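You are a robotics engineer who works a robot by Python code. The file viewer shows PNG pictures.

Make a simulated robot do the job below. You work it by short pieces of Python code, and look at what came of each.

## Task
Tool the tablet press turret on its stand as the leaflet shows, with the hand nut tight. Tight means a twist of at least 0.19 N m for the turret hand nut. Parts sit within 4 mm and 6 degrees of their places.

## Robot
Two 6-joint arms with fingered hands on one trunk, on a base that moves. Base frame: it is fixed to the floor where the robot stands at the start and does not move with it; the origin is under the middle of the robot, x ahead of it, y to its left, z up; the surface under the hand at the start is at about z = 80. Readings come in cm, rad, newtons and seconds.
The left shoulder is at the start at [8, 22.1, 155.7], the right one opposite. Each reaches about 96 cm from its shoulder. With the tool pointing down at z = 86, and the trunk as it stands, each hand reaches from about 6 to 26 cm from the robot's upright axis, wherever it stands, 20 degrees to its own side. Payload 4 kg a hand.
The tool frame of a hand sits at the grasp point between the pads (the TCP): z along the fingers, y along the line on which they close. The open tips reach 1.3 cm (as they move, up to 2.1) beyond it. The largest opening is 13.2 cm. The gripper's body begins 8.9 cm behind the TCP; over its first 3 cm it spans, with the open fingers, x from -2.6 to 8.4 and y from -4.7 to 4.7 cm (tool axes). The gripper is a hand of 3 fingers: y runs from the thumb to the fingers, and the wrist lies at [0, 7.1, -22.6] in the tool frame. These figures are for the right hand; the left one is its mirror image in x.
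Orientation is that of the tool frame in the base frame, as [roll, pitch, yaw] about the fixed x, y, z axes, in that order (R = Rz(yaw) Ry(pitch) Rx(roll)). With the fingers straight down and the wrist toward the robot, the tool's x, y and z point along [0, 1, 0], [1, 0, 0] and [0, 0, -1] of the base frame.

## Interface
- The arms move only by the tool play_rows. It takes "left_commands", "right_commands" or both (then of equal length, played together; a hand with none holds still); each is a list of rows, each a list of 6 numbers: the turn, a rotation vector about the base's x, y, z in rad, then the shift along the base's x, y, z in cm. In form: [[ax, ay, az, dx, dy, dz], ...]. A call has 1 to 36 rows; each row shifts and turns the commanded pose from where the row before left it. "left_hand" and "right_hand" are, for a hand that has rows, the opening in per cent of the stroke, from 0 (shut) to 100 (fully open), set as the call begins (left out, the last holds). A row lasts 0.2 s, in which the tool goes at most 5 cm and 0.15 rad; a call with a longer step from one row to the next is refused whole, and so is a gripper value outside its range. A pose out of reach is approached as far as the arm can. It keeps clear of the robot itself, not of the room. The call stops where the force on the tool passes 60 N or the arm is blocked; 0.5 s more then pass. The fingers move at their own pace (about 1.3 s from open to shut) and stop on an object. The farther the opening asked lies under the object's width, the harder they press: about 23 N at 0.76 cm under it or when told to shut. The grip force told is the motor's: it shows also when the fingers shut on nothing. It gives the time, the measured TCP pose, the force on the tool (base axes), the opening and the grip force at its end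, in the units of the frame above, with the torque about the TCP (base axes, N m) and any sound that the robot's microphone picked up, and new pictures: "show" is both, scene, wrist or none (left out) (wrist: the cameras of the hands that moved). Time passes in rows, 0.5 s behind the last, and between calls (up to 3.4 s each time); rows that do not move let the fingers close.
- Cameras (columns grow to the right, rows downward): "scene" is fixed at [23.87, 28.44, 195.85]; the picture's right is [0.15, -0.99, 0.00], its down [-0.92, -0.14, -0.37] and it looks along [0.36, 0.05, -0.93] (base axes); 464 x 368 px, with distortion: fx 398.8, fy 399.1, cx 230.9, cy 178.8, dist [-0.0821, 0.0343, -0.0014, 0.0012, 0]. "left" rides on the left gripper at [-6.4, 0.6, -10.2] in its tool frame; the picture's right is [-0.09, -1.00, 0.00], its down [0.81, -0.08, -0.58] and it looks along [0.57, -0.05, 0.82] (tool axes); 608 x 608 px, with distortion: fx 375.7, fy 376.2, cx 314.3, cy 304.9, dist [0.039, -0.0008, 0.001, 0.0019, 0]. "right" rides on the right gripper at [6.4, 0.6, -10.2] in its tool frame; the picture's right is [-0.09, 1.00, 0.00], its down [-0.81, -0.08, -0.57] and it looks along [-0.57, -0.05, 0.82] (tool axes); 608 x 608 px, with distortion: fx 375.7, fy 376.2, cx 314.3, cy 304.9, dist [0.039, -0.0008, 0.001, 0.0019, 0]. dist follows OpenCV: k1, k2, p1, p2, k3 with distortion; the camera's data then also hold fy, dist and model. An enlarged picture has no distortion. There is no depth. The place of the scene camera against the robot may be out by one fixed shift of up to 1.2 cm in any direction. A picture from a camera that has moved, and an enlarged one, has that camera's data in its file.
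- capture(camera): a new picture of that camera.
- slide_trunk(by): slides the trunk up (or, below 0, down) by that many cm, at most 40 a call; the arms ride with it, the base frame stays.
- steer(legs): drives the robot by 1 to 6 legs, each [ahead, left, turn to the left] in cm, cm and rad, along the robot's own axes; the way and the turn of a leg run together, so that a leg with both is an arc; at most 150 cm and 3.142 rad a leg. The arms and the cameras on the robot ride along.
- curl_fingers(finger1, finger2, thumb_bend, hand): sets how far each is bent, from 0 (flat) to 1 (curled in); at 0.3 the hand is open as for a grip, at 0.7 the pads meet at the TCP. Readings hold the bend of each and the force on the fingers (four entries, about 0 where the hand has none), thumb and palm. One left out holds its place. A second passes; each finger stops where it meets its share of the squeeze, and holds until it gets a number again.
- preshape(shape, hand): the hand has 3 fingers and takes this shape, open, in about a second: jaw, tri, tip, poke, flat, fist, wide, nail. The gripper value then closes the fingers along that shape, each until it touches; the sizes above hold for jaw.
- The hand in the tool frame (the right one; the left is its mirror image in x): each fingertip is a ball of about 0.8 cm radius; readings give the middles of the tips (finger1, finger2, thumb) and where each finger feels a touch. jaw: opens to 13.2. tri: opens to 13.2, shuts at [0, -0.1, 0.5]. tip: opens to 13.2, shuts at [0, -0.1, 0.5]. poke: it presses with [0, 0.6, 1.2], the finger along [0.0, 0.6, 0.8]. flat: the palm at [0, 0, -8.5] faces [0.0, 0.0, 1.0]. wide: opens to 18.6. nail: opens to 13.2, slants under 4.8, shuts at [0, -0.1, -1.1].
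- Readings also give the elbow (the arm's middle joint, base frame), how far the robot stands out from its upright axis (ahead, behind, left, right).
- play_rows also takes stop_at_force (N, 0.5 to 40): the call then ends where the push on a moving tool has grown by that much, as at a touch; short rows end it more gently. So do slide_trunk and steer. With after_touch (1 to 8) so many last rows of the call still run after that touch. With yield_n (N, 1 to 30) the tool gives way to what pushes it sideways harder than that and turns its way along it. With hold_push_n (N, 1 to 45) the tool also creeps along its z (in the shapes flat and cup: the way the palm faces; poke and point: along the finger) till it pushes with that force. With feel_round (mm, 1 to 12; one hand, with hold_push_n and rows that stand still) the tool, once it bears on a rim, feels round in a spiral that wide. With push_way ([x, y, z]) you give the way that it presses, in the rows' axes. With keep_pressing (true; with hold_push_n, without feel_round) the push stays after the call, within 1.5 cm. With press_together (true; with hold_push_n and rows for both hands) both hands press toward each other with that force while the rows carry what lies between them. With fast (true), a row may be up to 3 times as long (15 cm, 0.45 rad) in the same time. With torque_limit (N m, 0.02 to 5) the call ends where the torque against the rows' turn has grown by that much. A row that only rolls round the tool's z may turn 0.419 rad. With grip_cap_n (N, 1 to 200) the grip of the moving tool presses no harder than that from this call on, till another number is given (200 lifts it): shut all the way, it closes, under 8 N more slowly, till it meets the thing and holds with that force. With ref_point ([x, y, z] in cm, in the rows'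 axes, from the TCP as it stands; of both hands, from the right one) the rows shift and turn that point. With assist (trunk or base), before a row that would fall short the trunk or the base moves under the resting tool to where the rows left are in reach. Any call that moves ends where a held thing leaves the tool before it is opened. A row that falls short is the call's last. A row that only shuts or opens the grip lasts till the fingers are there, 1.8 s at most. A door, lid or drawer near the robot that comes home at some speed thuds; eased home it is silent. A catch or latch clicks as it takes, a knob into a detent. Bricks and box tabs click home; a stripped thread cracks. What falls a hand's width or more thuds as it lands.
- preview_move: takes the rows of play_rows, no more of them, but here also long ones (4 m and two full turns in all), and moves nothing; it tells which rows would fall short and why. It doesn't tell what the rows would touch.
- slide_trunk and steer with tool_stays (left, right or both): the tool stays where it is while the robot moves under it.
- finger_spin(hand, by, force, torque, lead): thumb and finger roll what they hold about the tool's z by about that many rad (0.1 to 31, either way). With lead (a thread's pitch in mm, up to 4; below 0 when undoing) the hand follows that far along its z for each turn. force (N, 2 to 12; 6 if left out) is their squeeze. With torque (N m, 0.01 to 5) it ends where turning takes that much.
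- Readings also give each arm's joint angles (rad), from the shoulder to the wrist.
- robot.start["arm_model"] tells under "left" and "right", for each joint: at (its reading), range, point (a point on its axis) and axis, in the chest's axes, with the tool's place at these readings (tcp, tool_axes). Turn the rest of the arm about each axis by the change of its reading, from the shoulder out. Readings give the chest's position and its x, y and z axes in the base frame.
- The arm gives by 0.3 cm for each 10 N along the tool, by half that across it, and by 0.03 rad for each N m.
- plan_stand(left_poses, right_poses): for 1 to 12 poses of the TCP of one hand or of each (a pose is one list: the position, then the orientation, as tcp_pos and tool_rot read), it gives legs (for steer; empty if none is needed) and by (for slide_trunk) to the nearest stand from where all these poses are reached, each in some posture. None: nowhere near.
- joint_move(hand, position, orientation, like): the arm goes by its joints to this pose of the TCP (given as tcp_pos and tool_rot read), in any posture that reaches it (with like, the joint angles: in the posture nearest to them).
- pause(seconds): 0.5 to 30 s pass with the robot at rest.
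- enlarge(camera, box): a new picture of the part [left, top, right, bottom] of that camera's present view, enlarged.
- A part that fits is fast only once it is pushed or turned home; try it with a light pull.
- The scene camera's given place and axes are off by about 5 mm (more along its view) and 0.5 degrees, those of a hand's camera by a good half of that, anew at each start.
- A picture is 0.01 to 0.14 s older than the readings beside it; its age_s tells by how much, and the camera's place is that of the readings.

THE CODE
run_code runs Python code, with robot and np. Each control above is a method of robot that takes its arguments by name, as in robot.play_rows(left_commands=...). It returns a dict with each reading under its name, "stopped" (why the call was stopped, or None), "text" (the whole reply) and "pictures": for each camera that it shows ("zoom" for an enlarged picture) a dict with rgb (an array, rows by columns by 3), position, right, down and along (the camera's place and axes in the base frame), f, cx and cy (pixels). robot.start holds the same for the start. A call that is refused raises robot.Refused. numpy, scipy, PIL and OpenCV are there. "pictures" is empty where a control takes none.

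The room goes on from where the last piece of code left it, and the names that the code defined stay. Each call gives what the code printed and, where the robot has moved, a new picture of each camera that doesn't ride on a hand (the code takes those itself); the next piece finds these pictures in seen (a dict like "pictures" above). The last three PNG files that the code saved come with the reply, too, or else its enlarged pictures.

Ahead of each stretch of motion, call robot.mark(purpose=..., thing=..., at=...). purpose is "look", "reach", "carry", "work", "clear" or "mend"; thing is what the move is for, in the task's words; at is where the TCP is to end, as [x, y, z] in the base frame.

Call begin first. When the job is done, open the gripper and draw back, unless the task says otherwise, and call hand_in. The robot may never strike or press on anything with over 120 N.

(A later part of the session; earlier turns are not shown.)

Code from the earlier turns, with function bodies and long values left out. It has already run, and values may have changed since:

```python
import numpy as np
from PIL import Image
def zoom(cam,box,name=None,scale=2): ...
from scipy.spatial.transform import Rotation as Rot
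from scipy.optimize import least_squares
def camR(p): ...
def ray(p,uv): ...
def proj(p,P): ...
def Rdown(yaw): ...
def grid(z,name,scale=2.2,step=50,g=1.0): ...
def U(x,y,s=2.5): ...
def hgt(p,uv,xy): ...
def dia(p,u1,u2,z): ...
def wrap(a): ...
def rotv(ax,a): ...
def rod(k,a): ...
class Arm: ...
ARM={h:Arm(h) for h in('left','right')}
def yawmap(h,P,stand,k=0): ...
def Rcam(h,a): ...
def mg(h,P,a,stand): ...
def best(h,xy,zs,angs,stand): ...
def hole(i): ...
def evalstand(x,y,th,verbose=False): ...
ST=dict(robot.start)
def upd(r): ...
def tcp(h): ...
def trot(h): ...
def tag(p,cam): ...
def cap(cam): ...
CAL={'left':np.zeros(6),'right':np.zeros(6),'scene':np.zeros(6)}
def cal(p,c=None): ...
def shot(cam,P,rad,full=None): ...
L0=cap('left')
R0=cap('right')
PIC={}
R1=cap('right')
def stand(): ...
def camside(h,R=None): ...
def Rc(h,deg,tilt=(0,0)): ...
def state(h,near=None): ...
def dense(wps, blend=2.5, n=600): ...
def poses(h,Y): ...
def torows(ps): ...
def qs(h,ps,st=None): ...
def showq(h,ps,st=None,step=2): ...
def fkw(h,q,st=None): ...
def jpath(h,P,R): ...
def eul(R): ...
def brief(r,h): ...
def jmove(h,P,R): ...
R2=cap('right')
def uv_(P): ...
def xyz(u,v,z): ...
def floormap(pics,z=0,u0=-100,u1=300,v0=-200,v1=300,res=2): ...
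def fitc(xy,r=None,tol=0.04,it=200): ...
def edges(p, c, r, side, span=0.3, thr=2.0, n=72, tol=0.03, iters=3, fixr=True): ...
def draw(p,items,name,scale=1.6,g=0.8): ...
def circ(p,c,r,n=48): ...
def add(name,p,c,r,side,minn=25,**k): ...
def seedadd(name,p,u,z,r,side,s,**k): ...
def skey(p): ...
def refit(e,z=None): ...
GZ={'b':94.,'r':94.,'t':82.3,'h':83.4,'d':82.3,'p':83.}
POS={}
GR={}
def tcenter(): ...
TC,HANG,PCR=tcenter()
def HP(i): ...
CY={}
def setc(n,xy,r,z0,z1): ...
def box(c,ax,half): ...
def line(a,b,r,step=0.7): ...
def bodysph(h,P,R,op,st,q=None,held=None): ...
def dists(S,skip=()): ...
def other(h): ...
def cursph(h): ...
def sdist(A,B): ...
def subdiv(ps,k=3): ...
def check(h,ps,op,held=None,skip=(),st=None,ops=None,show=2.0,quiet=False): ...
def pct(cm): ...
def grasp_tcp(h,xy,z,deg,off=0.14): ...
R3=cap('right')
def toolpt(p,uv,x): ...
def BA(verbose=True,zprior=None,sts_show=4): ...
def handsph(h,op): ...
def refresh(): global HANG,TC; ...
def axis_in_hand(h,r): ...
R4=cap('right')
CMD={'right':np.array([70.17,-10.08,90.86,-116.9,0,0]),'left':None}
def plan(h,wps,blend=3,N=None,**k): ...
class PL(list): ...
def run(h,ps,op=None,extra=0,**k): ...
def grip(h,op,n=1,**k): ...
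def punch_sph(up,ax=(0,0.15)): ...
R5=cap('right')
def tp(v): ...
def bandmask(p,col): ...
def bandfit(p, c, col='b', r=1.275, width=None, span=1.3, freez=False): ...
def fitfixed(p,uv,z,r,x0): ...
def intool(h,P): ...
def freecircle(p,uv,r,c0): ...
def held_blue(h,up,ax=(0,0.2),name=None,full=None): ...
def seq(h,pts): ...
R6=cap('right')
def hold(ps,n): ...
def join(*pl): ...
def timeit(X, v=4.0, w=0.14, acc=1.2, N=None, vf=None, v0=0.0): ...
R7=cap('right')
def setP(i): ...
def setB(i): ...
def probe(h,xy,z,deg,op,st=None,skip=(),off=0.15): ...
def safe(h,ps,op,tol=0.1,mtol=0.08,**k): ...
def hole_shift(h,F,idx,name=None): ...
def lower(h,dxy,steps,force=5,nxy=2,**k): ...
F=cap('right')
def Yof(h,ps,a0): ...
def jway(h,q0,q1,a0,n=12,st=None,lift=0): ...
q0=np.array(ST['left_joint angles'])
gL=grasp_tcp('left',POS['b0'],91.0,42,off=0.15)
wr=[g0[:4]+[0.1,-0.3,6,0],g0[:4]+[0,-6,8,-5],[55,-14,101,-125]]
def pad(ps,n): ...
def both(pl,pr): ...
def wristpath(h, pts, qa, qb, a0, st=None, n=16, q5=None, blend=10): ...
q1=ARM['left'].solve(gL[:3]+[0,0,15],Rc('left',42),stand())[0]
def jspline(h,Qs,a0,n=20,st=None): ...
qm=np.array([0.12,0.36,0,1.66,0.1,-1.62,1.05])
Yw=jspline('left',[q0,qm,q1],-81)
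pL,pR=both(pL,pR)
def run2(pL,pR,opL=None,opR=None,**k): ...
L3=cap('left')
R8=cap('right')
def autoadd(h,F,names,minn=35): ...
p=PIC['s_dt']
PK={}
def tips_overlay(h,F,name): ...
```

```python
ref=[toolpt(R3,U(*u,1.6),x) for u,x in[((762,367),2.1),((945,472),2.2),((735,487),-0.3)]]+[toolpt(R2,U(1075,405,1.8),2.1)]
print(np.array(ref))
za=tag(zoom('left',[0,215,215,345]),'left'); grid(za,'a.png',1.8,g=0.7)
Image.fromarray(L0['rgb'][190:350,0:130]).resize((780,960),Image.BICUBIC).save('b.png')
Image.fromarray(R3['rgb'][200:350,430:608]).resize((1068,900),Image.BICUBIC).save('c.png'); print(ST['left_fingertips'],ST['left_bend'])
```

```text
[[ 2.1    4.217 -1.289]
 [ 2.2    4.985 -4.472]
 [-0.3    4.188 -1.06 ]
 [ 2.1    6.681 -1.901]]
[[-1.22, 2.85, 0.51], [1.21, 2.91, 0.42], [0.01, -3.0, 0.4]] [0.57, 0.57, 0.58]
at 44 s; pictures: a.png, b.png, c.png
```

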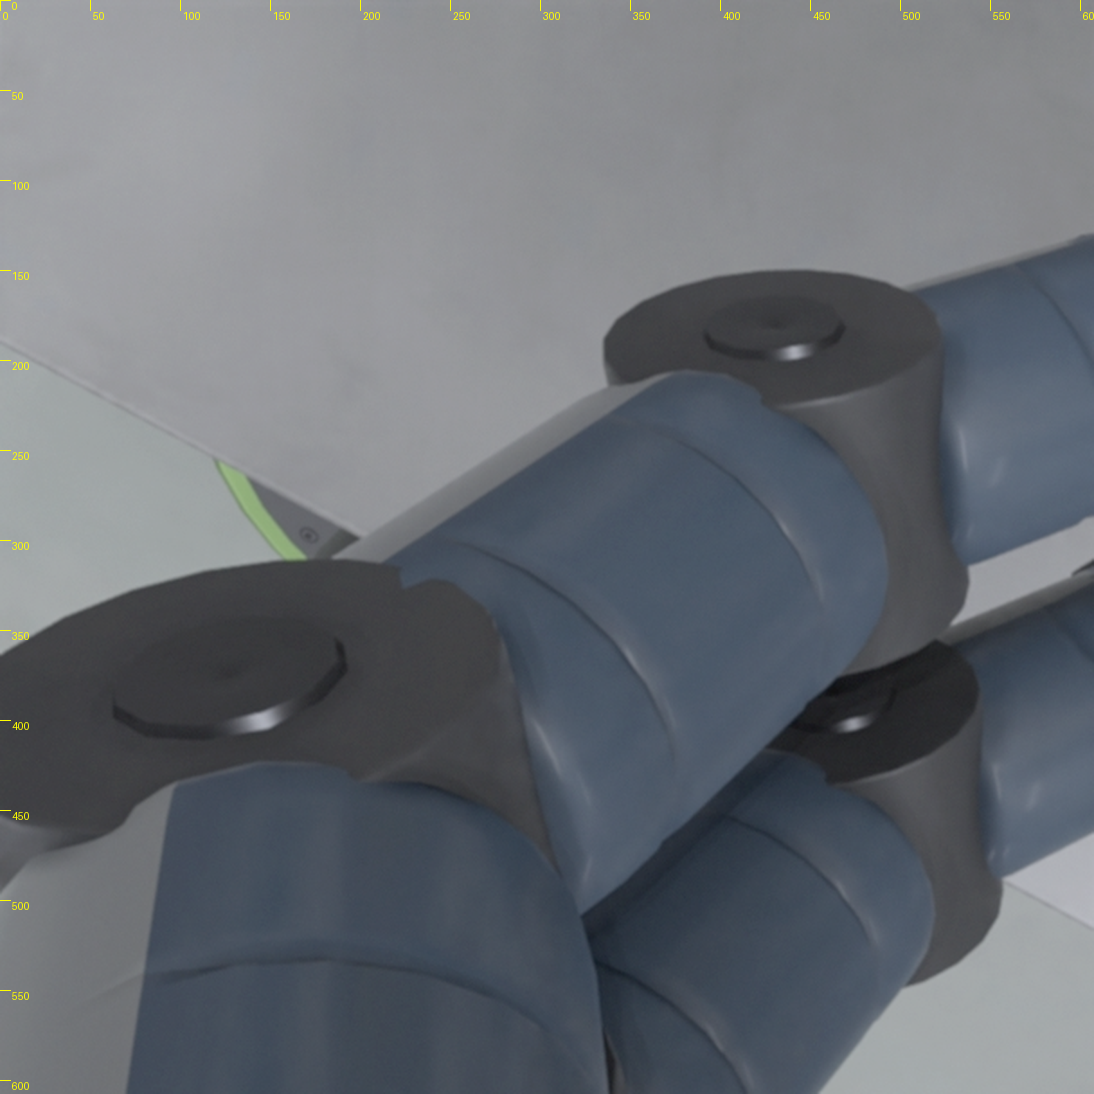

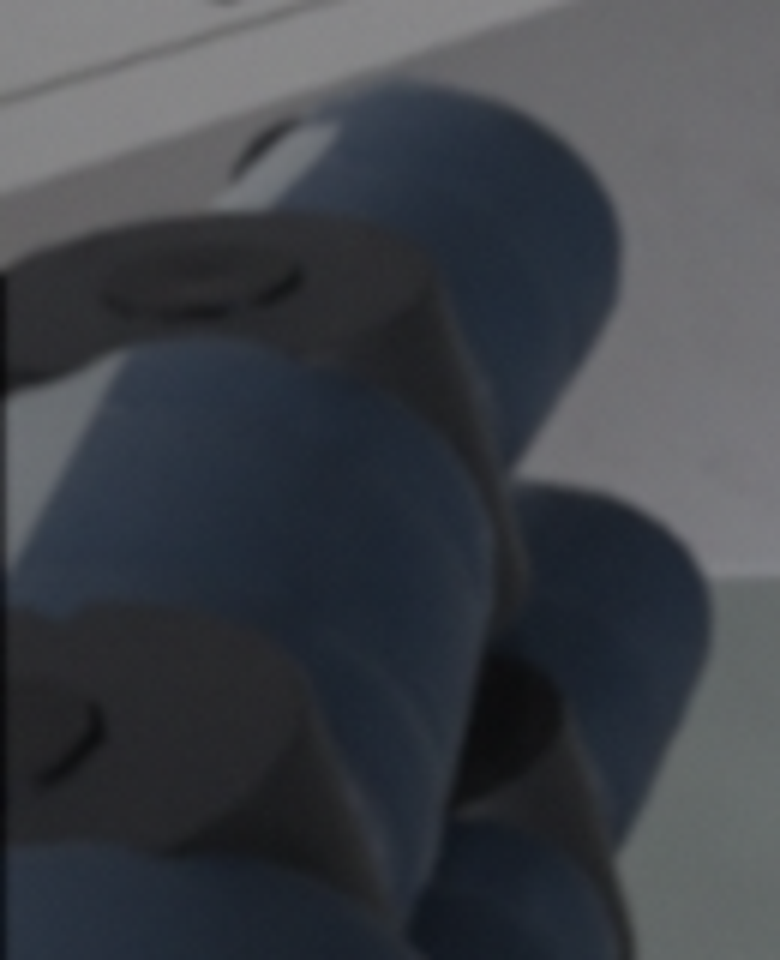

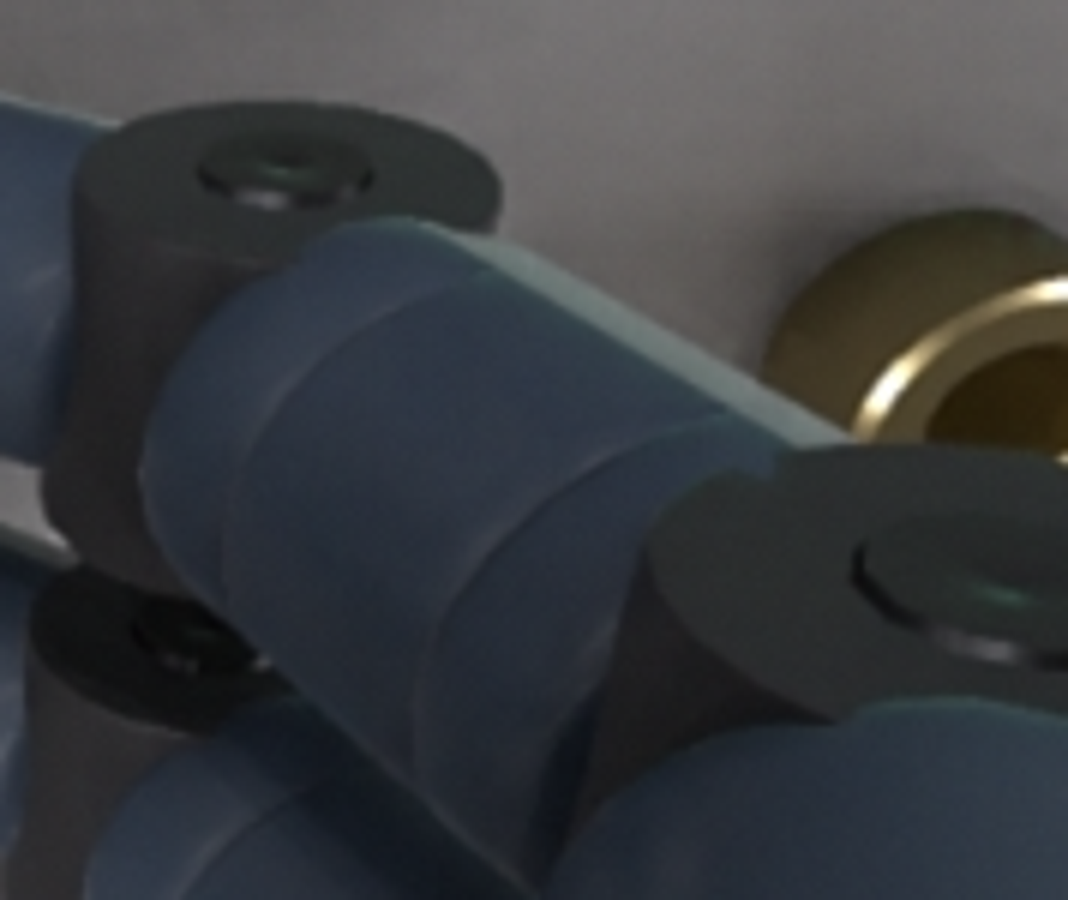

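```python
def V(x,y,ox,oy,s=6): return ((x+.5)/s-.5+ox,(y+.5)/s-.5+oy)
ref=[toolpt(R3,V(285,166,430,200),2.15),toolpt(R3,V(985,580,430,200),2.25),toolpt(R3,V(205,632,430,200),-0.25),toolpt(R2,U(1075,403,1.8),2.15)]
obs=[(za,U(775,325,1.8)),(za,U(230,672,1.8)),(za,U(835,695,1.8)),(L0,V(200,275,0,190))]
zt=tag(zoom('left',[170,170,450,360]),'left'); zr=tag(zoom('right',[170,170,450,360]),'right')
# tip ball middles as seen (left), with the same look on the right hand as reference
tl=[U(205,462,1.8),U(215,697,1.8),U(888,638,1.8)]; tr=[U(860,440,1.8),U(860,690,1.8),U(222,620,1.8)]
for u,x,dy in zip(tr,(1.2,-1.2,0),(0.2,0.2,-0.2)): a=toolpt(zr,u,x); print('right tip',a); ref.append(a+[0,dy,0])
obs+=[(zt,u) for u in tl]
def f(d):
    c=np.r_[d,CAL['left'][3:]]; out=[]
    for P,(p,u) in zip(ref,obs):
        q=cal(p,c); W=p['tcp']+p['Rt']@(P*[-1,1,1]); out+=list((proj(q,W)-u)/p['f']*np.linalg.norm(W-q['position']))
    return np.array(out)
s=least_squares(f,CAL['left'][:3]); print(s.x,np.round(s.fun,2),np.round(f(CAL['left'][:3]),2)); print(ST['right_fingertips'])
for p in(L0,L3): print(p['Rt'].T@(p['position']-p['tcp']))
```

```text
right tip [1.2   2.561 0.61 ]
right tip [-1.2    2.618  0.646]
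right tip [ 0.    -2.78   0.702]
[-0.132  0.006  0.205] [-0.15 -0.12 -0.25 -0.03 -0.11  0.01  0.34  0.28  0.06 -0.1   0.03 -0.    0.07 -0.08] [-0.11 -0.37 -0.1  -0.37 -0.09 -0.3   0.51 -0.01  0.04 -0.34  0.01 -0.29 -0.09 -0.35]
[[1.16, 2.6, 0.52], [-1.2, 2.58, 0.54], [-0.04, -2.69, 0.39]]
[ -6.592   0.738 -10.28 ]
[ -6.292   0.478 -10.249]
at 44 s; pictures: 145_zoom.png, 146_zoom.png
```

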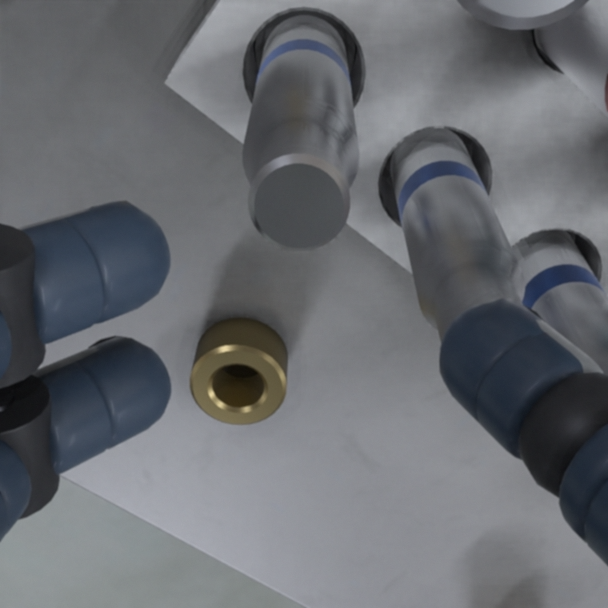

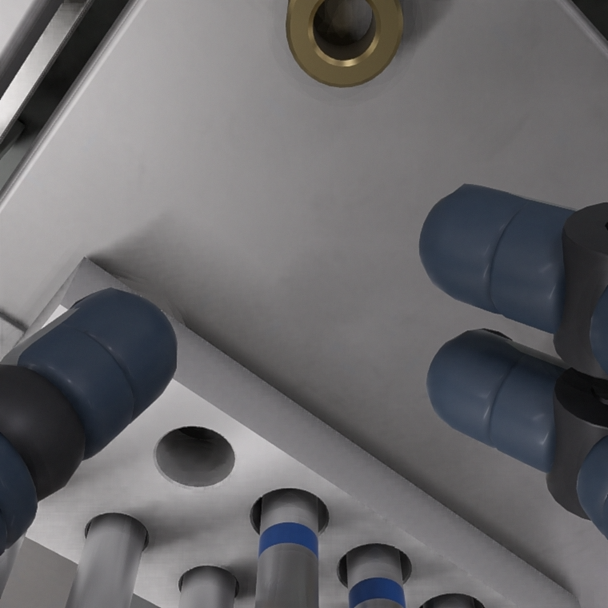

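```python
cm={'R3':[70.019,-9.877,97.7],'R4':[70.17,-10.08,90.9],'R5':[53.855,31.04,95.3],'R6':[53.69,31.14,91.7],'R7':[69.373,-4.831,91.0],'F':[59.071,29.05,91.73],'R8':[55,-14,101],'L3':[66.219,15.654,98.0]}
for n in['R0','R1','R2','R3','R4','R5','R6','R7','F','R8','L0','L1','L2','L3']:
    p=globals()[n]; Rm=camR(p)@p['Rt']
    print(n,p['tcp'],'cam in tool',p['Rt'].T@(p['position']-p['tcp']),'axes',np.round(Rm[2],4),np.round(Rm[0],4),'vs cmd',(p['Rt'].T@(p['position']-cm[n])) if n in cm else '')
```

```text
R0 [ 68.14  -4.09 112.78] cam in tool [  6.27    0.535 -10.286] axes [-0.573 -0.054  0.818] [-0.092  0.996  0.001] vs cmd 
R1 [ 80.21  20.26 112.83] cam in tool [  6.189   0.514 -10.279] axes [-0.572 -0.054  0.819] [-0.092  0.996  0.001] vs cmd 
R2 [ 87.99  22.88 111.08] cam in tool [  6.371   0.685 -10.078] axes [-0.571 -0.054  0.819] [-0.094  0.996  0.   ] vs cmd 
R3 [69.95 -9.73 97.8 ] cam in tool [  6.558   0.487 -10.179] axes [-0.573 -0.052  0.818] [-0.092  0.996 -0.001] vs cmd [  6.458   0.615 -10.279]
R4 [ 70.17 -10.1   90.79] cam in tool [  6.394   0.803 -10.167] axes [-0.573 -0.052  0.818] [-0.092  0.996 -0.001] vs cmd [  6.412   0.794 -10.057]
R5 [53.83 31.18 95.15] cam in tool [  6.668   0.51  -10.213] axes [-0.572 -0.053  0.819] [-0.093  0.996 -0.001] vs cmd [  6.554   0.596 -10.063]
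R6 [53.82 31.22 91.69] cam in tool [  6.606   0.503 -10.202] axes [-0.574 -0.054  0.817] [-0.091  0.996  0.002] vs cmd [  6.476   0.423 -10.192]
R7 [69.39 -4.68 91.06] cam in tool [  6.427   0.504 -10.102] axes [-0.572 -0.052  0.819] [-0.092  0.996 -0.001] vs cmd [  6.284   0.557 -10.162]
F [59.12 29.2  91.7 ] cam in tool [  6.36    0.672 -10.207] axes [-0.572 -0.053  0.819] [-0.095  0.996 -0.002] vs cmd [  6.254   0.555 -10.177]
R8 [ 55.13 -13.76 100.91] cam in tool [  6.601   0.577 -10.217] axes [-0.573 -0.052  0.818] [-0.092  0.996 -0.001] vs cmd [  6.331   0.609 -10.126]
L0 [ 52.97  68.36 112.95] cam in tool [ -6.592   0.738 -10.28 ] axes [ 0.575 -0.054  0.816] [-0.094 -0.996  0.001] vs cmd 
L1 [ 54.43  89.68 112.92] cam in tool [ -6.563   0.574 -10.235] axes [ 0.575 -0.053  0.816] [-0.092 -0.996  0.   ] vs cmd 
L2 [ 54.55  89.72 112.91] cam in tool [ -6.508   0.452 -10.309] axes [ 0.575 -0.053  0.817] [-0.094 -0.996  0.002] vs cmd 
L3 [65.91 15.47 98.32] cam in tool [ -6.292   0.478 -10.249] axes [ 0.572 -0.052  0.819] [-0.09  -0.996 -0.   ] vs cmd [ -5.939   0.549 -10.569]
at 44 s; pictures: none, as the robot has not moved
```

```python
NOM={'right':np.array([6.4,0.6,-10.2]),'left':np.array([-6.4,0.6,-10.2])}
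def orth(M): u,_,vt=np.linalg.svd(M); return u@vt
RN={'right':orth(np.mean([camR(p)@p['Rt'] for p in(R0,R1,R2,R3,R4,R5,R6,R7,F,R8)],0))}; RN['left']=np.diag([-1,1,1])@RN['right']@np.diag([-1,1,1]); print(RN)
def ctool(p):
    Rt=camR(p).T@RN[p['cam']]; return np.array(p['position'])-Rt@NOM[p['cam']],Rt
def toolpt(p,uv,x):
    q=cal(p); P,Rt=ctool(p); d=Rt.T@ray(q,uv)[0]; o=Rt.T@(q['position']-P); return o+d*(x-o[0])/d[0]
ref=[toolpt(R3,V(285,166,430,200),2.15),toolpt(R3,V(985,580,430,200),2.25),toolpt(R3,V(205,632,430,200),-0.25),toolpt(R2,U(1075,403,1.8),2.15)]
for u,x,dy in zip(tr,(1.2,-1.2,0),(0.25,0.25,-0.25)): a=toolpt(zr,u,x); print('right tip',a); ref.append(a+[0,dy,0])
def f(d):
    c=np.r_[d,CAL['left'][3:]]; out=[]
    for P,(p,u) in zip(ref,obs):
        q=cal(p,c); T,Rt=ctool(p); W=T+Rt@(P*[-1,1,1]); out+=list((proj(q,W)-u)/p['f']*np.linalg.norm(W-q['position']))
    return np.array(out)
s=least_squares(f,CAL['left'][:3]); print(s.x,np.round(s.fun,2),np.round(f(CAL['left'][:3]),2),CAL['left'],CAL['right'])
print(ctool(L3)[0],tcp('left'),CMD['left'])
```

```text
{'right': array([[-0.093,  0.996, -0.   ],
       [-0.815, -0.076, -0.575],
       [-0.572, -0.053,  0.818]]), 'left': array([[-0.093, -0.996,  0.   ],
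       [ 0.815, -0.076, -0.575],
       [ 0.572, -0.053,  0.818]])}
right tip [1.2   2.5   0.217]
right tip [-1.2    2.577  0.386]
right tip [ 0.    -2.661  0.388]
[-0.113 -0.091 -0.134] [-0.1  -0.02 -0.08  0.   -0.09  0.02  0.14 -0.05  0.07  0.01  0.04  0.04 -0.    0.01] [-0.08 -0.08 -0.04 -0.08 -0.07 -0.05  0.18 -0.12  0.08 -0.04  0.05 -0.02 -0.01 -0.06] [-0.086 -0.092 -0.204 -0.003 -0.003  0.001] [-0.314  0.105  0.226 -0.004 -0.002 -0.002]
[65.908 15.322 98.364] [65.91 15.47 98.32] [66.219 15.654 98.    42.     0.     0.   ]
at 44 s; pictures: none, as the robot has not moved
```

```python
def tag(p,cam):
    p=dict(p); p['cam']=cam
    if cam!='scene': p['tcp'],p['Rt']=ctool(p)
    return p
LASTF={}
def cap(cam):
    r=robot.capture(camera=cam); p=tag(r['pictures'][cam],cam); LASTF[cam]=p; return p
def intool(h,P): F=LASTF[h]; return F['Rt'].T@(np.array(P)-F['tcp'])
def rebase(h,k=0.6):
    F=cap(h); e=(F['tcp']*0.6+tcp(h)*0.4)-CMD[h][:3]; CMD[h][:3]+=k*e; print('   off aim',np.round(e,2)); return F
def held_blue(h,up,ax=(0,0.2),name=None,full=None):
    full=full or cap(h); P=full['tcp'];R=full['Rt']
    c=P+R@[*ax,-up]; pt=shot(h,c,1.6,full); e=edges(pt,c,0.85,-1,span=0.45,fixr=False); e=edges(pt,e['c'],e['r'],-1,span=0.1,fixr=False,thr=1.0)
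    top=freecircle(pt,e['uv'],0.849,e['c'])
    c=top-[0,0,7.95]; pb=shot(h,c,2.6,full); lo,hi=bandfit(pb,c,span=2.6)
    a,ea=fitfixed(pb,lo,top[2]-8.55,1.275,c); b,eb=fitfixed(pb,hi,top[2]-7.35,1.275,c); m=(a+b)/2
    head=top+(m-top)*13.0/7.95
    if name: draw(pb,[lo,hi,circ(pb,top+(m-top)*12.65/7.95,1.5875)],name,1.3)
    print('top',np.round(intool(h,top),2),len(e['uv']),'band',np.round(intool(h,a),2),np.round(intool(h,b),2),len(lo),round(ea,3),round(eb,3),'head',np.round(intool(h,head),2),'world',np.round(head,2))
    return top,head
refresh(); rebase('left',1.0)
gL=grasp_tcp('left',POS['b0'],90.9,42,off=0.15)
ps=plan('left',[gL+[0,0,4.5,0],gL],v=2.0,acc=0.8); safe('left',ps,4.2)
r=run('left',ps); F=rebase('left'); e=edges(shot('left',POS['b0'],1.5,F),POS['b0'],0.85,-1,fixr=False); print(intool('left',freecircle(e['pic'],e['uv'],0.849,e['c']))); grid(F,'a.png',1.2,g=0.8)
```

```text
off aim [-0.31 -0.27  0.35]
left rows 6 joint margin 0.4 at 0.0 elbow min 1.22 max joint step 0.07 near: {'r1': (0.6, 6.0), 'b1': (0.7, 6.0), 'b0': (0.92, 6.0), 'bt1': (0.98, 4.0), 'bt0': (1.21, 3.0)}
t 45.3 stop None left tcp [66.31, 15.77, 90.77] cam 42.1 z-axis [-0.001  0.001 -1.   ] F [0.2, 0.3, -0.6] T [0.0, -0.01, 0.0] open 4.16 grip 0.1 q [-0.499, 0.272, 0.0, 1.21, 0.4, -0.883, 2.492] chest 155.42
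  >> left joints allow a turn about the tool's z of: [1.745, -0.349]
   err [ 0.091  0.097 -0.13   0.089  0.001  0.001]
   off aim [ 0.16  0.01 -0.09]
[ 0.056  0.264 -3.165]
at 45 s; pictures: scene, a.png
```

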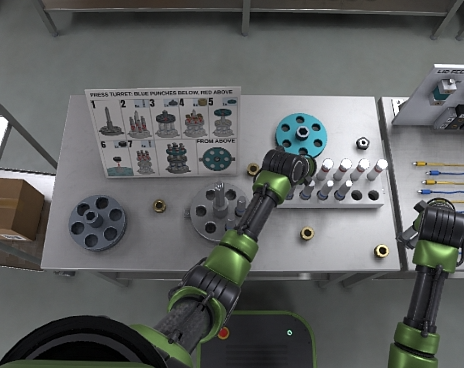

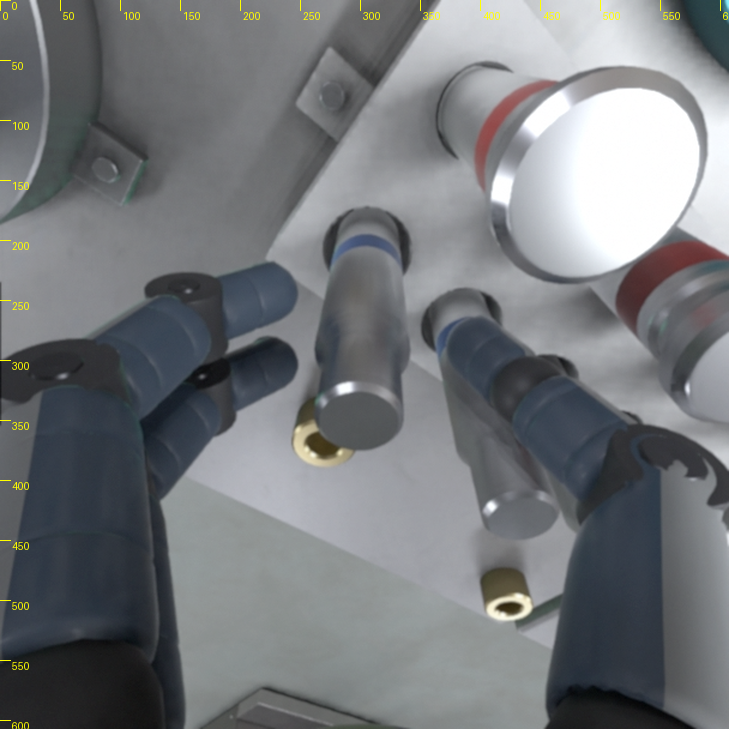

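```python
def orbit(r,a): return TC[:2]+r*np.array([np.cos(np.radians(a)),np.sin(np.radians(a))])
def carry_blue(h,i,hole,deg,vias,up=3.2,zh=None):
    for n in('b%d'%i,'bt%d'%i): CY.pop(n,None)
    g0=CMD[h]; zh=zh or 98.4-up; g=grasp_tcp(h,HP(hole),zh,deg,off=0.05)
    ps=plan(h,[g0[:4]+[0,0,6.0,0]]+vias+[g+[0,0,1.2,0],g],blend=2.5,v=3.5,acc=1.0,vf=lambda x:1.8 if x[2]<g0[2]+4.6 and np.linalg.norm(x[:2]-g0[:2])<2 else 4)
    safe(h,ps,1.8,held=punch_sph(up),skip=('rack','bench')); safe(h,poses(h,timeit(dense([g,g-[0,0,3.6,0]]))),3.0,tol=0.0)
    return ps,g
def hover_measure(h,hole,others,up=3.2):
    F=rebase(h); grid(F,'a.png',1.2,g=0.8); top,head=held_blue(h,up,full=F); hs=hole_shift(h,F,[hole]+others,'b.png')
    w=np.array([n**2*(0.5 if i==hole else 1) for i,_,n,_ in hs],float); sh=(np.array([s for _,s,_,_ in hs])*w[:,None]).sum(0)/w.sum(); d=HP(hole)+sh-head[:2]; print('correction',np.round(d,2),'bottom',round(head[2]-.36,2)); return d,head[2]-0.36
ps,g=carry_blue('left',0,2,6,[np.r_[66.5,24,97,24],np.r_[65,31.5,96.8,8]])
r=grip('left',0)
robot.mark(purpose='carry',thing='blue lower punch',at=[g[0],g[1],91.6])
r=run('left',ps); d,zb=hover_measure('left',2,[1])
```

```text
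left rows 12 joint margin 0.42 at 11.0 elbow min 1.21 max joint step 0.19 near: {'r1': (0.66, 0.0), 'base': (0.84, 12.0), 'b1': (0.86, 0.0), 'hex': (1.03, 12.0), 'bt1': (1.06, 1.0), 'stud': (1.66, 12.0)}
left rows 4 joint margin 0.42 at 0.0 elbow min 1.3 max joint step 0.04 near: {'hex': (0.63, 4.0), 'collar': (0.93, 4.0), 'stud': (1.1, 4.0)}
t 47.1 stop None left tcp [66.34, 15.67, 90.58] cam 42.1 z-axis [-0.002  0.003 -1.   ] F [0.1, -0.2, 1.0] T [0.02, 0.01, 0.03] open 1.69 grip 17.9 q [-0.501, 0.272, 0.0, 1.206, 0.398, -0.881, 2.494] chest 155.42
  >> left joints allow a turn about the tool's z of: [1.745, -0.349]
   tips [[-1.21, 1.79, 0.51], [1.18, 1.62, 0.57], [0.01, -1.51, 0.2]] ff [9.3, 7.4, 0.0, 0.0, 15.8, 0.0] meanF [-0.38, 0.14, 0.3]
t 50.2 stop None left tcp [63.51, 32.67, 95.15] cam 6.3 z-axis [ 0.    -0.003 -1.   ] F [-0.3, 0.5, -4.9] T [-0.04, -0.01, 0.03] open 1.66 grip 22.4 q [-0.096, 0.208, 0.0, 1.428, 0.7, -1.583, 1.653] chest 155.34
  >> left joints allow a turn about the tool's z of: [0.698, -1.222]
   err [-0.112  0.054 -0.05   0.279 -0.003 -0.   ]
   off aim [-0.01 -0.08  0.07]
top [-0.07  0.48 -3.24] 66 band [0.08 0.15 5.31] [0.08 0.2  4.11] 21 0.001 0.002 head [ 0.18 -0.02  9.76] world [63.51 32.38 85.59]
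hole 2 [0.02 0.02] 1.842 46
hole 1 [0.03 0.04] 1.835 59
correction [0.13 0.32] bottom 85.23
at 50 s; pictures: scene, a.png, b.png
```

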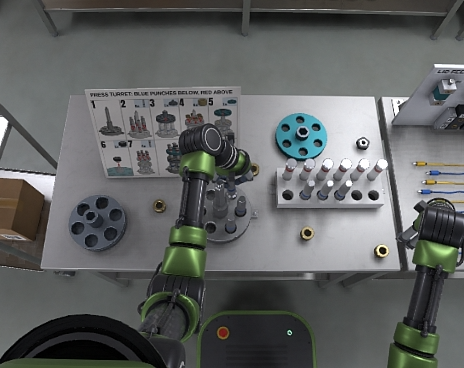

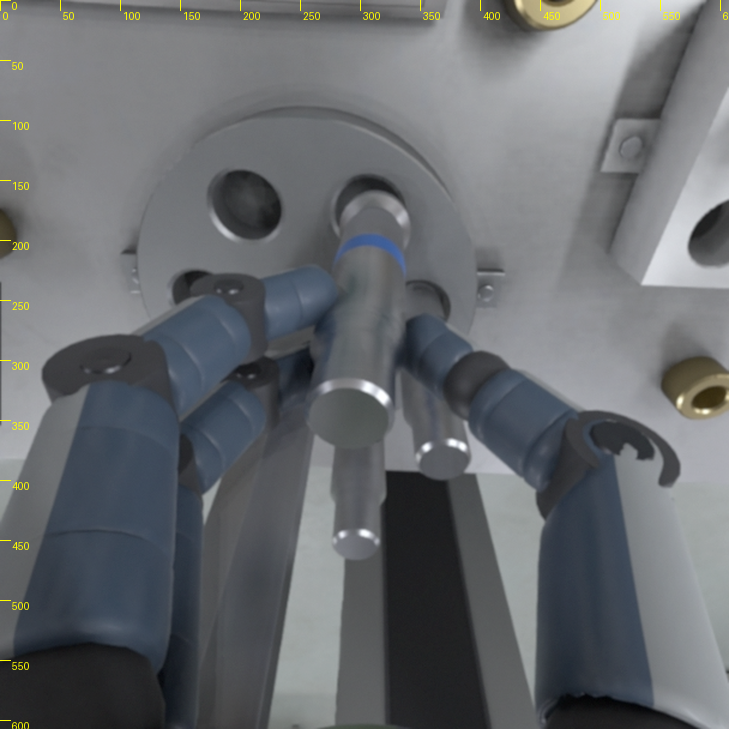

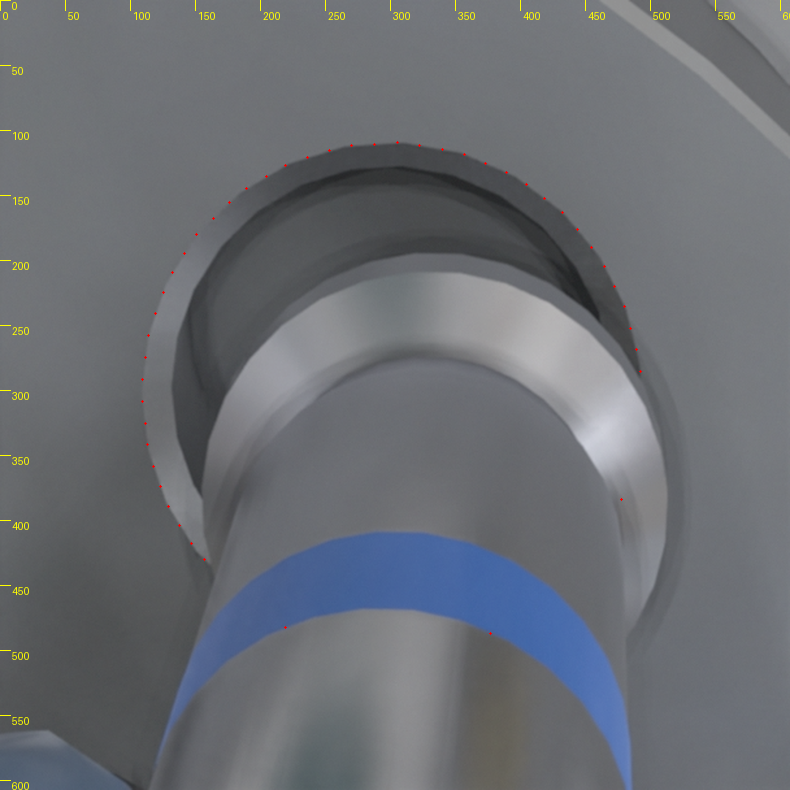

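```python
def seat_blue(h,hole,d,zb,up=3.2):
    D=zb-81.5; steps=[.3,.4,.3,.3]; mid=D-0.55-1.3; n=int(np.ceil(mid/0.5)); steps+=[mid/n]*n+[.25]+[.15]*7
    r=lower(h,d,steps,force=6)
    F=cap(h); top,head=held_blue(h,up,full=F); hs=hole_shift(h,F,[hole],'a.png'); print('top z',round(top[2],2)); return r
r=seat_blue('left',2,d,zb)
```

```text
t 53.4 stop stopped in row 14 (left hand): the force on the tool changed by as much as was asked; the commanded pose now lies on the row's line, as far along as the tool got left tcp [63.76, 32.99, 91.68] cam 6.3 z-axis [-0.002 -0.001 -1.   ] F [0.6, -0.3, -1.2] T [-0.03, -0.01, 0.03] open 1.67 grip 23.2 q [-0.089, 0.225, 0.0, 1.297, 0.702, -1.503, 1.576] chest 155.34
  >> left joints allow a turn about the tool's z of: [1.047, -1.222]
  >> stopped in row 14 (left hand): the force on the tool changed by as much as was asked; the commanded pose now lies on the row's line, as far along as the tool got
   went down 3.47 of 4.48
top [-0.19  0.45 -3.33] 67 band [0.13 0.14 5.22] [0.11 0.19 4.02] 20 0.001 0.002 head [ 0.32 -0.02  9.67] world [63.48 32.77 81.98]
hole 2 [-0.05  0.06] 1.827 49
top z 94.98
at 53 s; pictures: scene, a.png
```

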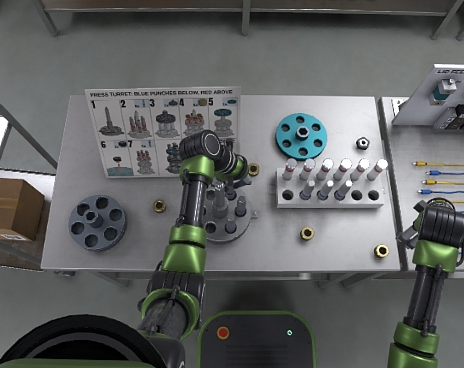

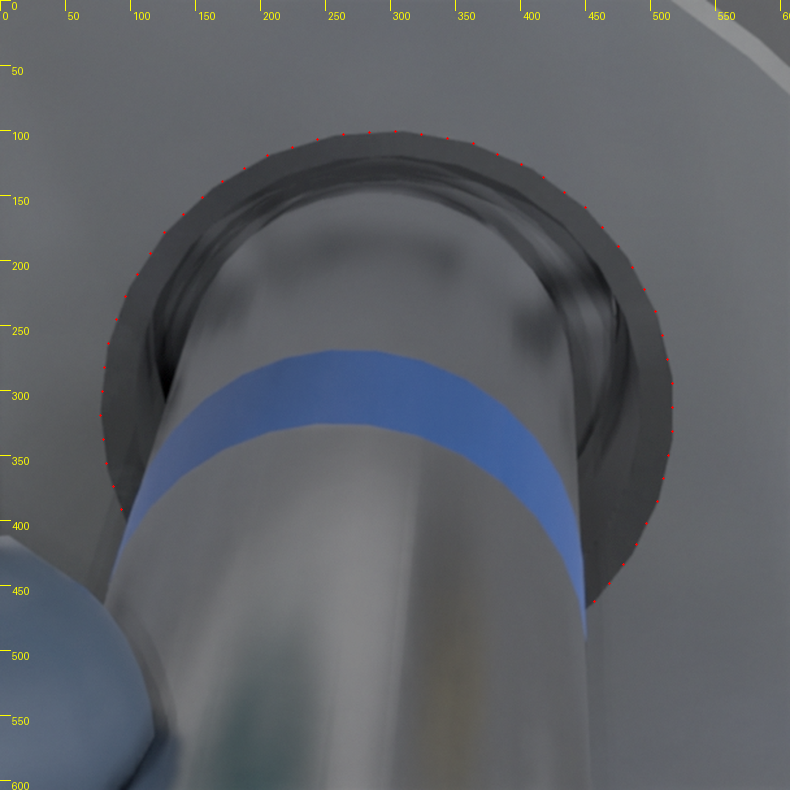

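```python
def slowlow(z): return lambda x:1.8 if x[2]<z else 4
def release_to(h,hole,vias,g,op=4.1,rise=6,out=0.25,tol=0.05):
    g0=CMD[h]; o=out*np.array([np.cos(HANG[hole]),np.sin(HANG[hole])])
    ps=hold(plan(h,[g0[:4]+[o[0],o[1],rise,0]]+vias+[g+[0,0,7,0],g],blend=3,vf=slowlow(96.5)),2); safe(h,ps,op,tol=tol); return ps
def see_top(h,n,r=0.849):
    F=rebase(h); e=edges(shot(h,POS[n],r+0.7,F),POS[n],r,-1,fixr=False,span=0.4); c=freecircle(e['pic'],e['uv'],r,e['c']); print(n,'in hand',np.round(intool(h,c),2),'world',np.round(c,2)); return F
setP(2); gL=grasp_tcp('left',POS['b1'],90.9,42,off=0.15)
ps=release_to('left',2,[np.r_[66,26,98.5,18]],gL)
robot.mark(purpose='reach',thing='blue lower punch',at=list(gL[:3]))
r=run('left',ps,op=4.1); F=see_top('left','b1'); grid(F,'a.png',1.0,g=0.8)
```

```text
left rows 17 joint margin 0.35 at 13.0 elbow min 1.1 max joint step 0.18 near: {'P2': (0.56, 0.0), 'r2': (0.6, 17.0), 'hex': (0.67, 0.0), 'b2': (0.68, 17.0), 'Pt2': (0.88, 3.0), 'b1': (0.88, 16.7), 'bt2': (0.97, 16.0), 'collar': (1.1, 0.0), 'bt1': (1.18, 16.0), 'stud': (1.21, 0.0)}
t 58.1 stop None left tcp [67.0, 10.54, 90.81] cam 42.1 z-axis [-0.004  0.003 -1.   ] F [-0.5, 0.0, -1.0] T [-0.02, -0.03, 0.0] open 4.22 grip 0.0 q [-0.592, 0.356, 0.0, 1.089, 0.342, -0.817, 2.594] chest 155.37
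  >> left joints allow a turn about the tool's z of: [1.396, -0.175]
   err [ 0.011  0.013 -0.09   0.146  0.003  0.004]
   off aim [ 0.02 -0.1  -0.01]
b1 in hand [-0.01  0.25 -3.1 ] world [66.86 10.53 94.04]
at 58 s; pictures: scene, a.png
```

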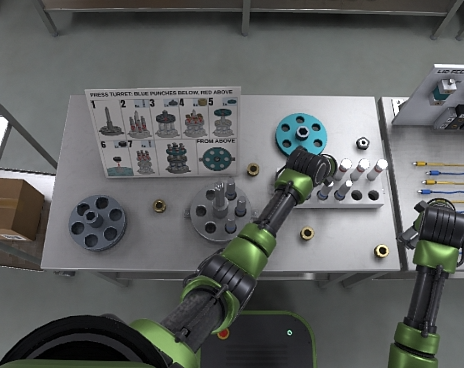

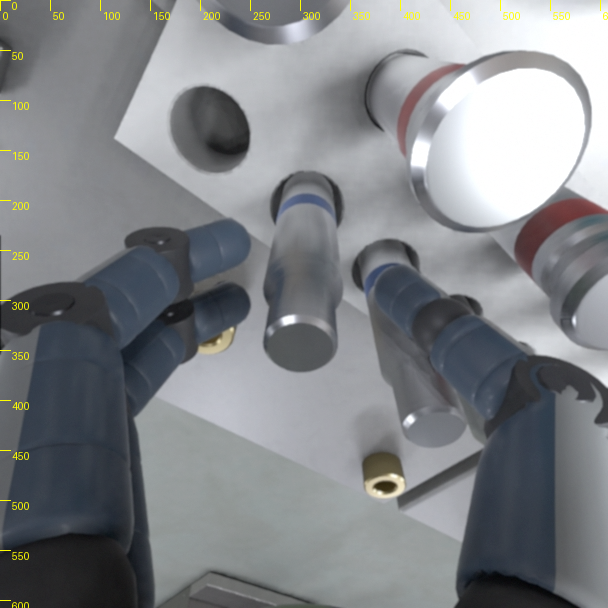

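```python
ps,g=carry_blue('left',1,1,66,[np.r_[66.9,20,97.5,40],np.r_[68.2,32,97.5,42],np.r_[66.3,37.8,97.3,60]])
r=grip('left',0)
robot.mark(purpose='carry',thing='blue lower punch',at=[g[0],g[1],91.6])
r=run('left',ps); d,zb=hover_measure('left',1,[0])
```

```text
left rows 18 joint margin 0.35 at 4.0 elbow min 1.09 max joint step 0.08 near: {'b2': (0.75, 0.0), 'r2': (0.75, 0.0), 'base': (0.84, 18.0), 'bt2': (0.94, 0.7), 'hex': (1.03, 18.0), 'P2': (1.52, 12.7), 'Pt2': (1.57, 12.3), 'stud': (1.66, 18.0)}
left rows 4 joint margin 0.45 at 0.0 elbow min 1.53 max joint step 0.04 near: {'hex': (0.63, 4.0), 'collar': (0.93, 4.0), 'stud': (1.1, 4.0)}
t 60.1 stop None left tcp [66.91, 10.52, 90.86] cam 42.1 z-axis [-0.002  0.004 -1.   ] F [0.3, -0.1, 0.2] T [0.03, 0.02, 0.02] open 1.58 grip 22.4 q [-0.592, 0.356, 0.0, 1.089, 0.342, -0.817, 2.594] chest 155.37
  >> left joints allow a turn about the tool's z of: [1.396, -0.175]
   tips [[-1.19, 1.71, 0.49], [1.18, 1.33, 0.55], [-0.02, -1.61, 0.33]] ff [11.2, 8.7, 0.0, 0.0, 19.0, 0.1] meanF [0.06, 0.02, 0.17]
t 64.3 stop None left tcp [62.76, 38.52, 95.15] cam 66.2 z-axis [-0.002 -0.001 -1.   ] F [-0.5, 0.4, -4.6] T [-0.02, 0.0, 0.04] open 1.63 grip 23.1 q [-0.047, 0.035, 0.0, 1.641, 0.372, -1.075, 2.548] chest 155.38
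  >> left joints allow a turn about the tool's z of: [1.571, -0.349]
   err [-0.041  0.139 -0.05   0.21  -0.001  0.002]
   off aim [-0.05  0.01 -0.02]
top [-0.2   0.39 -3.23] 69 band [0.07 0.1  5.32] [0.05 0.14 4.12] 21 0.002 0.002 head [ 0.22 -0.06  9.77] world [62.69 38.07 85.43]
hole 1 [0.03 0.01] 1.824 43
hole 0 [0.05 0.  ] 1.826 70
correction [0.11 0.33] bottom 85.07
at 64 s; pictures: scene, a.png, b.png
```

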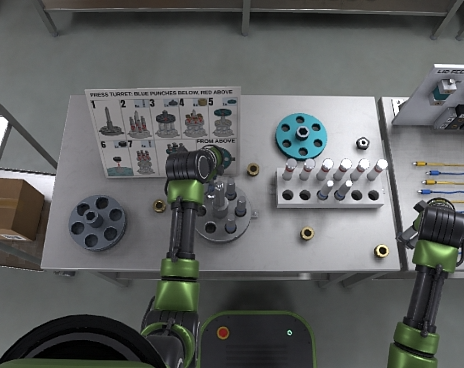

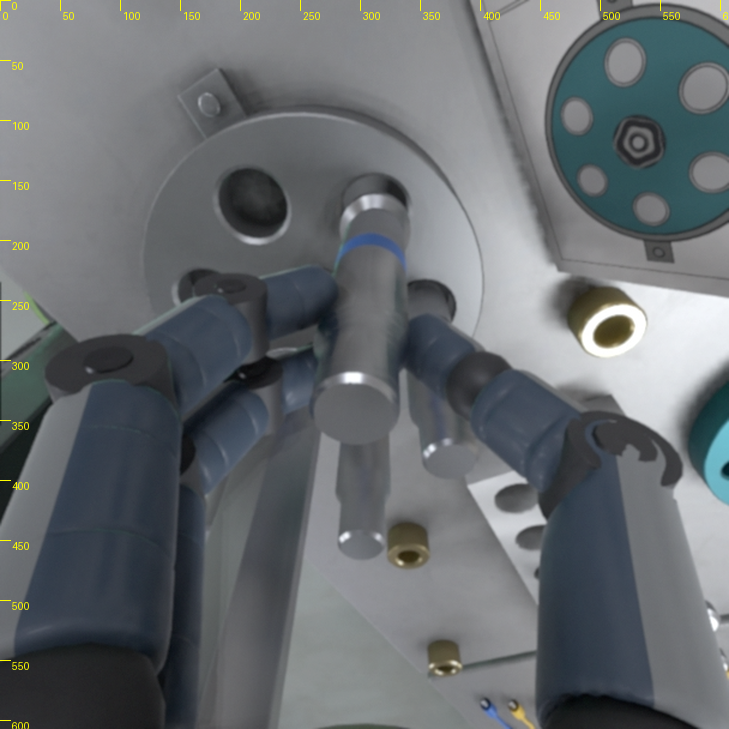

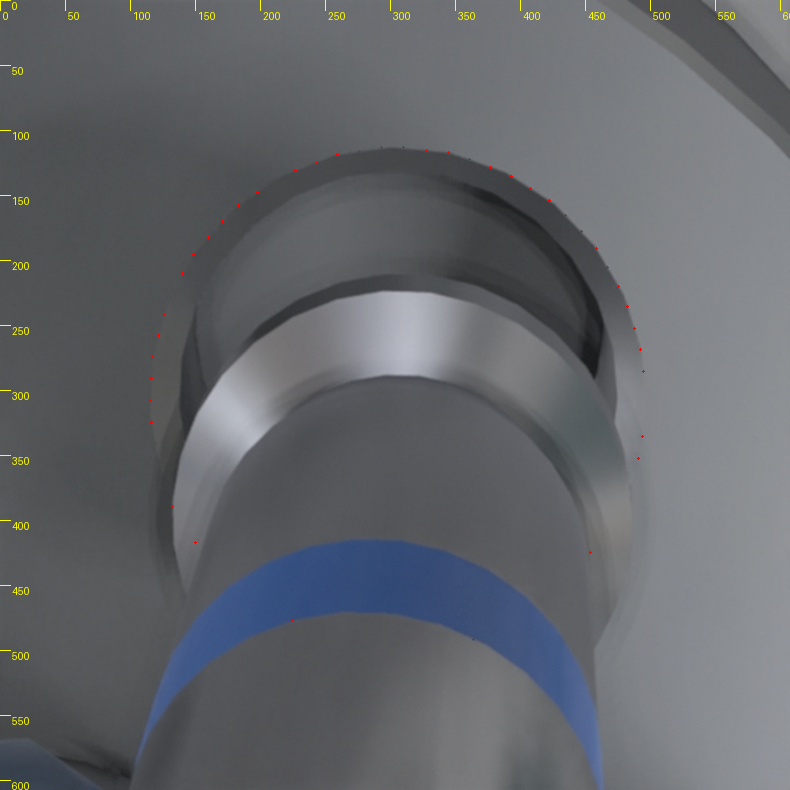

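```python
r=seat_blue('left',1,d*0.9,zb)
for deg in range(95,185,10): print(probe('left',POS['b2'],90.9,deg,4.0,skip=('b2','bt2')),'|',probe('left',POS['b2'],93.3,deg,3.4,skip=('b2','bt2')),'|',probe('left',POS['b3'],93.3,deg,3.4,skip=('b2','bt2','b3','bt3')))
```

```text
t 67.5 stop stopped in row 14 (left hand): the force on the tool changed by as much as was asked; the commanded pose now lies on the row's line, as far along as the tool got left tcp [62.94, 38.83, 91.53] cam 66.2 z-axis [-0.002 -0.001 -1.   ] F [-0.4, -0.5, -2.8] T [-0.03, 0.01, -0.02] open 1.68 grip 23.2 q [-0.038, 0.045, 0.0, 1.525, 0.4, -0.983, 2.492] chest 155.38
  >> left joints allow a turn about the tool's z of: [1.92, -0.349]
  >> stopped in row 14 (left hand): the force on the tool changed by as much as was asked; the commanded pose now lies on the row's line, as far along as the tool got
   went down 3.62 of 4.32
top [-0.29  0.32 -3.31] 67 band [0.1  0.1  5.24] [0.07 0.13 4.04] 22 0.002 0.003 head [ 0.32 -0.02  9.69] world [62.72 38.23 81.89]
hole 1 [ 0.03 -0.08] 1.82 50
top z 94.89
  95 m0.80 r2 -1.44 r3 2.38 |   95 m0.79 r2 -0.57 r3 2.74 |   95 m0.63 r3 -0.57 r4 2.75
 105 m0.74 r2 -1.32 r1 2.10 |  105 m0.86 r2 -0.52 b3 2.41 |  105 m0.52 r3 -0.51 r2 2.52
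 115 m0.65 r2 -0.72 r1 1.23 |  115 m0.79 r2 -0.13 r1 1.91 |  115 m0.31 r3 -0.13 r2 1.90
 125 m0.52 r2 0.16 r1 0.53 |  125 m0.70 r2 0.45 r1 1.44 |  125 mnan r3 0.46 r2 1.43
 135 m0.29 r1 0.16 b3 0.91 |  135 m0.58 r2 1.13 r1 1.18 |  135 mnan r3 1.13 r2 1.18
 145 mnan r1 0.18 b3 0.24 |  145 m0.40 bt3 0.52 b3 0.97 |  145 mnan r2 1.19 r3 1.84
 155 mnan b3 -0.43 bt3 -0.19 |  155 mnan bt3 -0.11 b3 0.81 |  155 mnan r2 1.48 r3 2.56
 165 mnan bt3 -0.98 b3 -0.73 |  165 mnan bt3 -0.56 b3 0.79 |  165 mnan r2 1.97 r3 3.10
 175 mnan bt3 -1.51 b3 -0.73 |  175 mnan bt3 -0.62 b3 0.90 |  175 mnan r2 2.61 r4 3.35
at 68 s; pictures: scene, a.png
```

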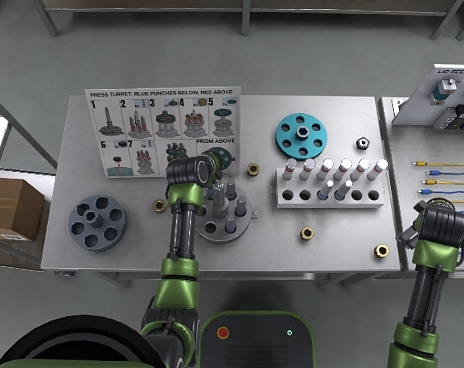

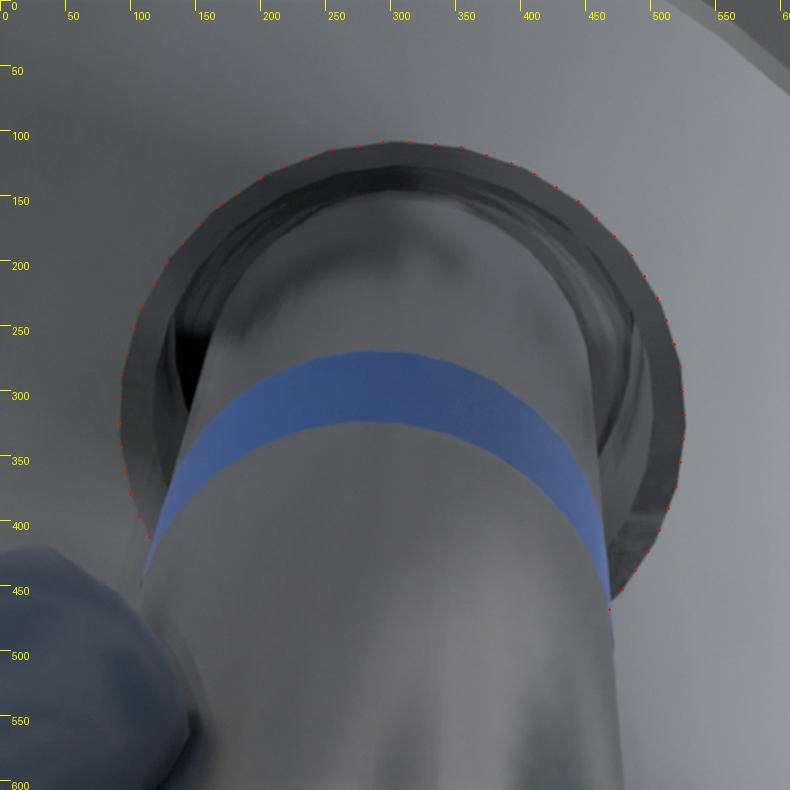

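```python
setP(1)
def Yof(h,ps,a0):
    Y=[];a=a0
    for P,R in ps:
        def f(b): return Rot.from_matrix(R@Rc(h,b).T).as_rotvec()[2]
        from scipy.optimize import brentq
        a=brentq(f,a-50,a+50); t=Rot.from_matrix(R@Rc(h,a).T).as_rotvec(); Y.append(np.r_[P,a,t[:2]])
    return np.array(Y)
def iq(h,y,st=None): y=np.r_[y,0,0][:6]; return ARM[h].solve(y[:3],Rc(h,y[3],y[4:6]),st or stand())[0]
def fixends(Y,a,b):
    a=np.r_[a,0,0][:6];b=np.r_[b,0,0][:6]; t=np.linspace(0,1,len(Y))[:,None]; return Y+(a-Y[0])*(1-t)+(b-Y[-1])*t
g0=CMD['left']; gL=grasp_tcp('left',POS['b2'],93.3,132-360,off=0.2)
ya=np.r_[66.5,35,103,52]; yb=gL+[0,0,10,0]; qa=iq('left',ya); qb=iq('left',yb); print(qa,qb)
qm=np.array([-0.48,0.05,0,1.85,0.0,-1.65,0.0]); print(fkw('left',qm)[0])
Yw=jspline('left',[qa,qm,qb],52,n=30); print(np.round(Yw[::3],2)); Yw=fixends(Yw,ya,yb)
ps=hold(plan('left',[g0[:4]+[0.2,0.2,6.5,0]]+list(Yw)+[gL+[0,0,5,0],gL],blend=3,v=4.5,w=0.147,vf=slowlow(96.5)),2); check('left',ps,3.6,show=3)
```

```text
[-0.103  0.173  0.     1.702  0.447 -1.335  2.449] [-0.822  0.585  0.     1.088 -0.683 -1.546 -1.763]
[ 67.632  20.066 106.498]
[[  66.49   35.09  102.98   52.     -0.     -0.  ]
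 [  66.04   35.86  103.17   26.08    0.25   -0.19]
 [  66.61   34.91  104.44   -1.67    0.36   -0.46]
 [  67.4    31.98  105.96  -31.53    0.3    -0.73]
 [  67.82   27.52  106.93  -63.11    0.08   -0.91]
 [  67.74   22.34  106.88  -95.28   -0.19   -0.94]
 [  67.51   17.21  105.73 -126.49   -0.42   -0.81]
 [  67.36   12.71  103.95 -155.59   -0.53   -0.58]
 [  67.31    9.22  102.32 -182.08   -0.48   -0.33]
 [  67.43    6.96  101.76 -206.05   -0.29   -0.13]
 [  67.83    5.81  103.13 -228.     -0.     -0.  ]]
left rows 59 joint margin 0.35 at 36.7 elbow min 0.66 max joint step 0.11 near: {'P1': (0.52, 0.0), 'Pt1': (0.84, 3.0), 'b2': (0.88, 59.0), 'hex': (0.88, 0.0), 'bt2': (0.88, 57.7), 'r2': (0.89, 59.0), 'r1': (1.14, 59.0), 'collar': (1.23, 0.0), 'b3': (1.32, 59.0), 'bt3': (1.36, 58.0), 'stud': (1.38, 0.0)}
at 68 s; pictures: none, as the robot has not moved
```

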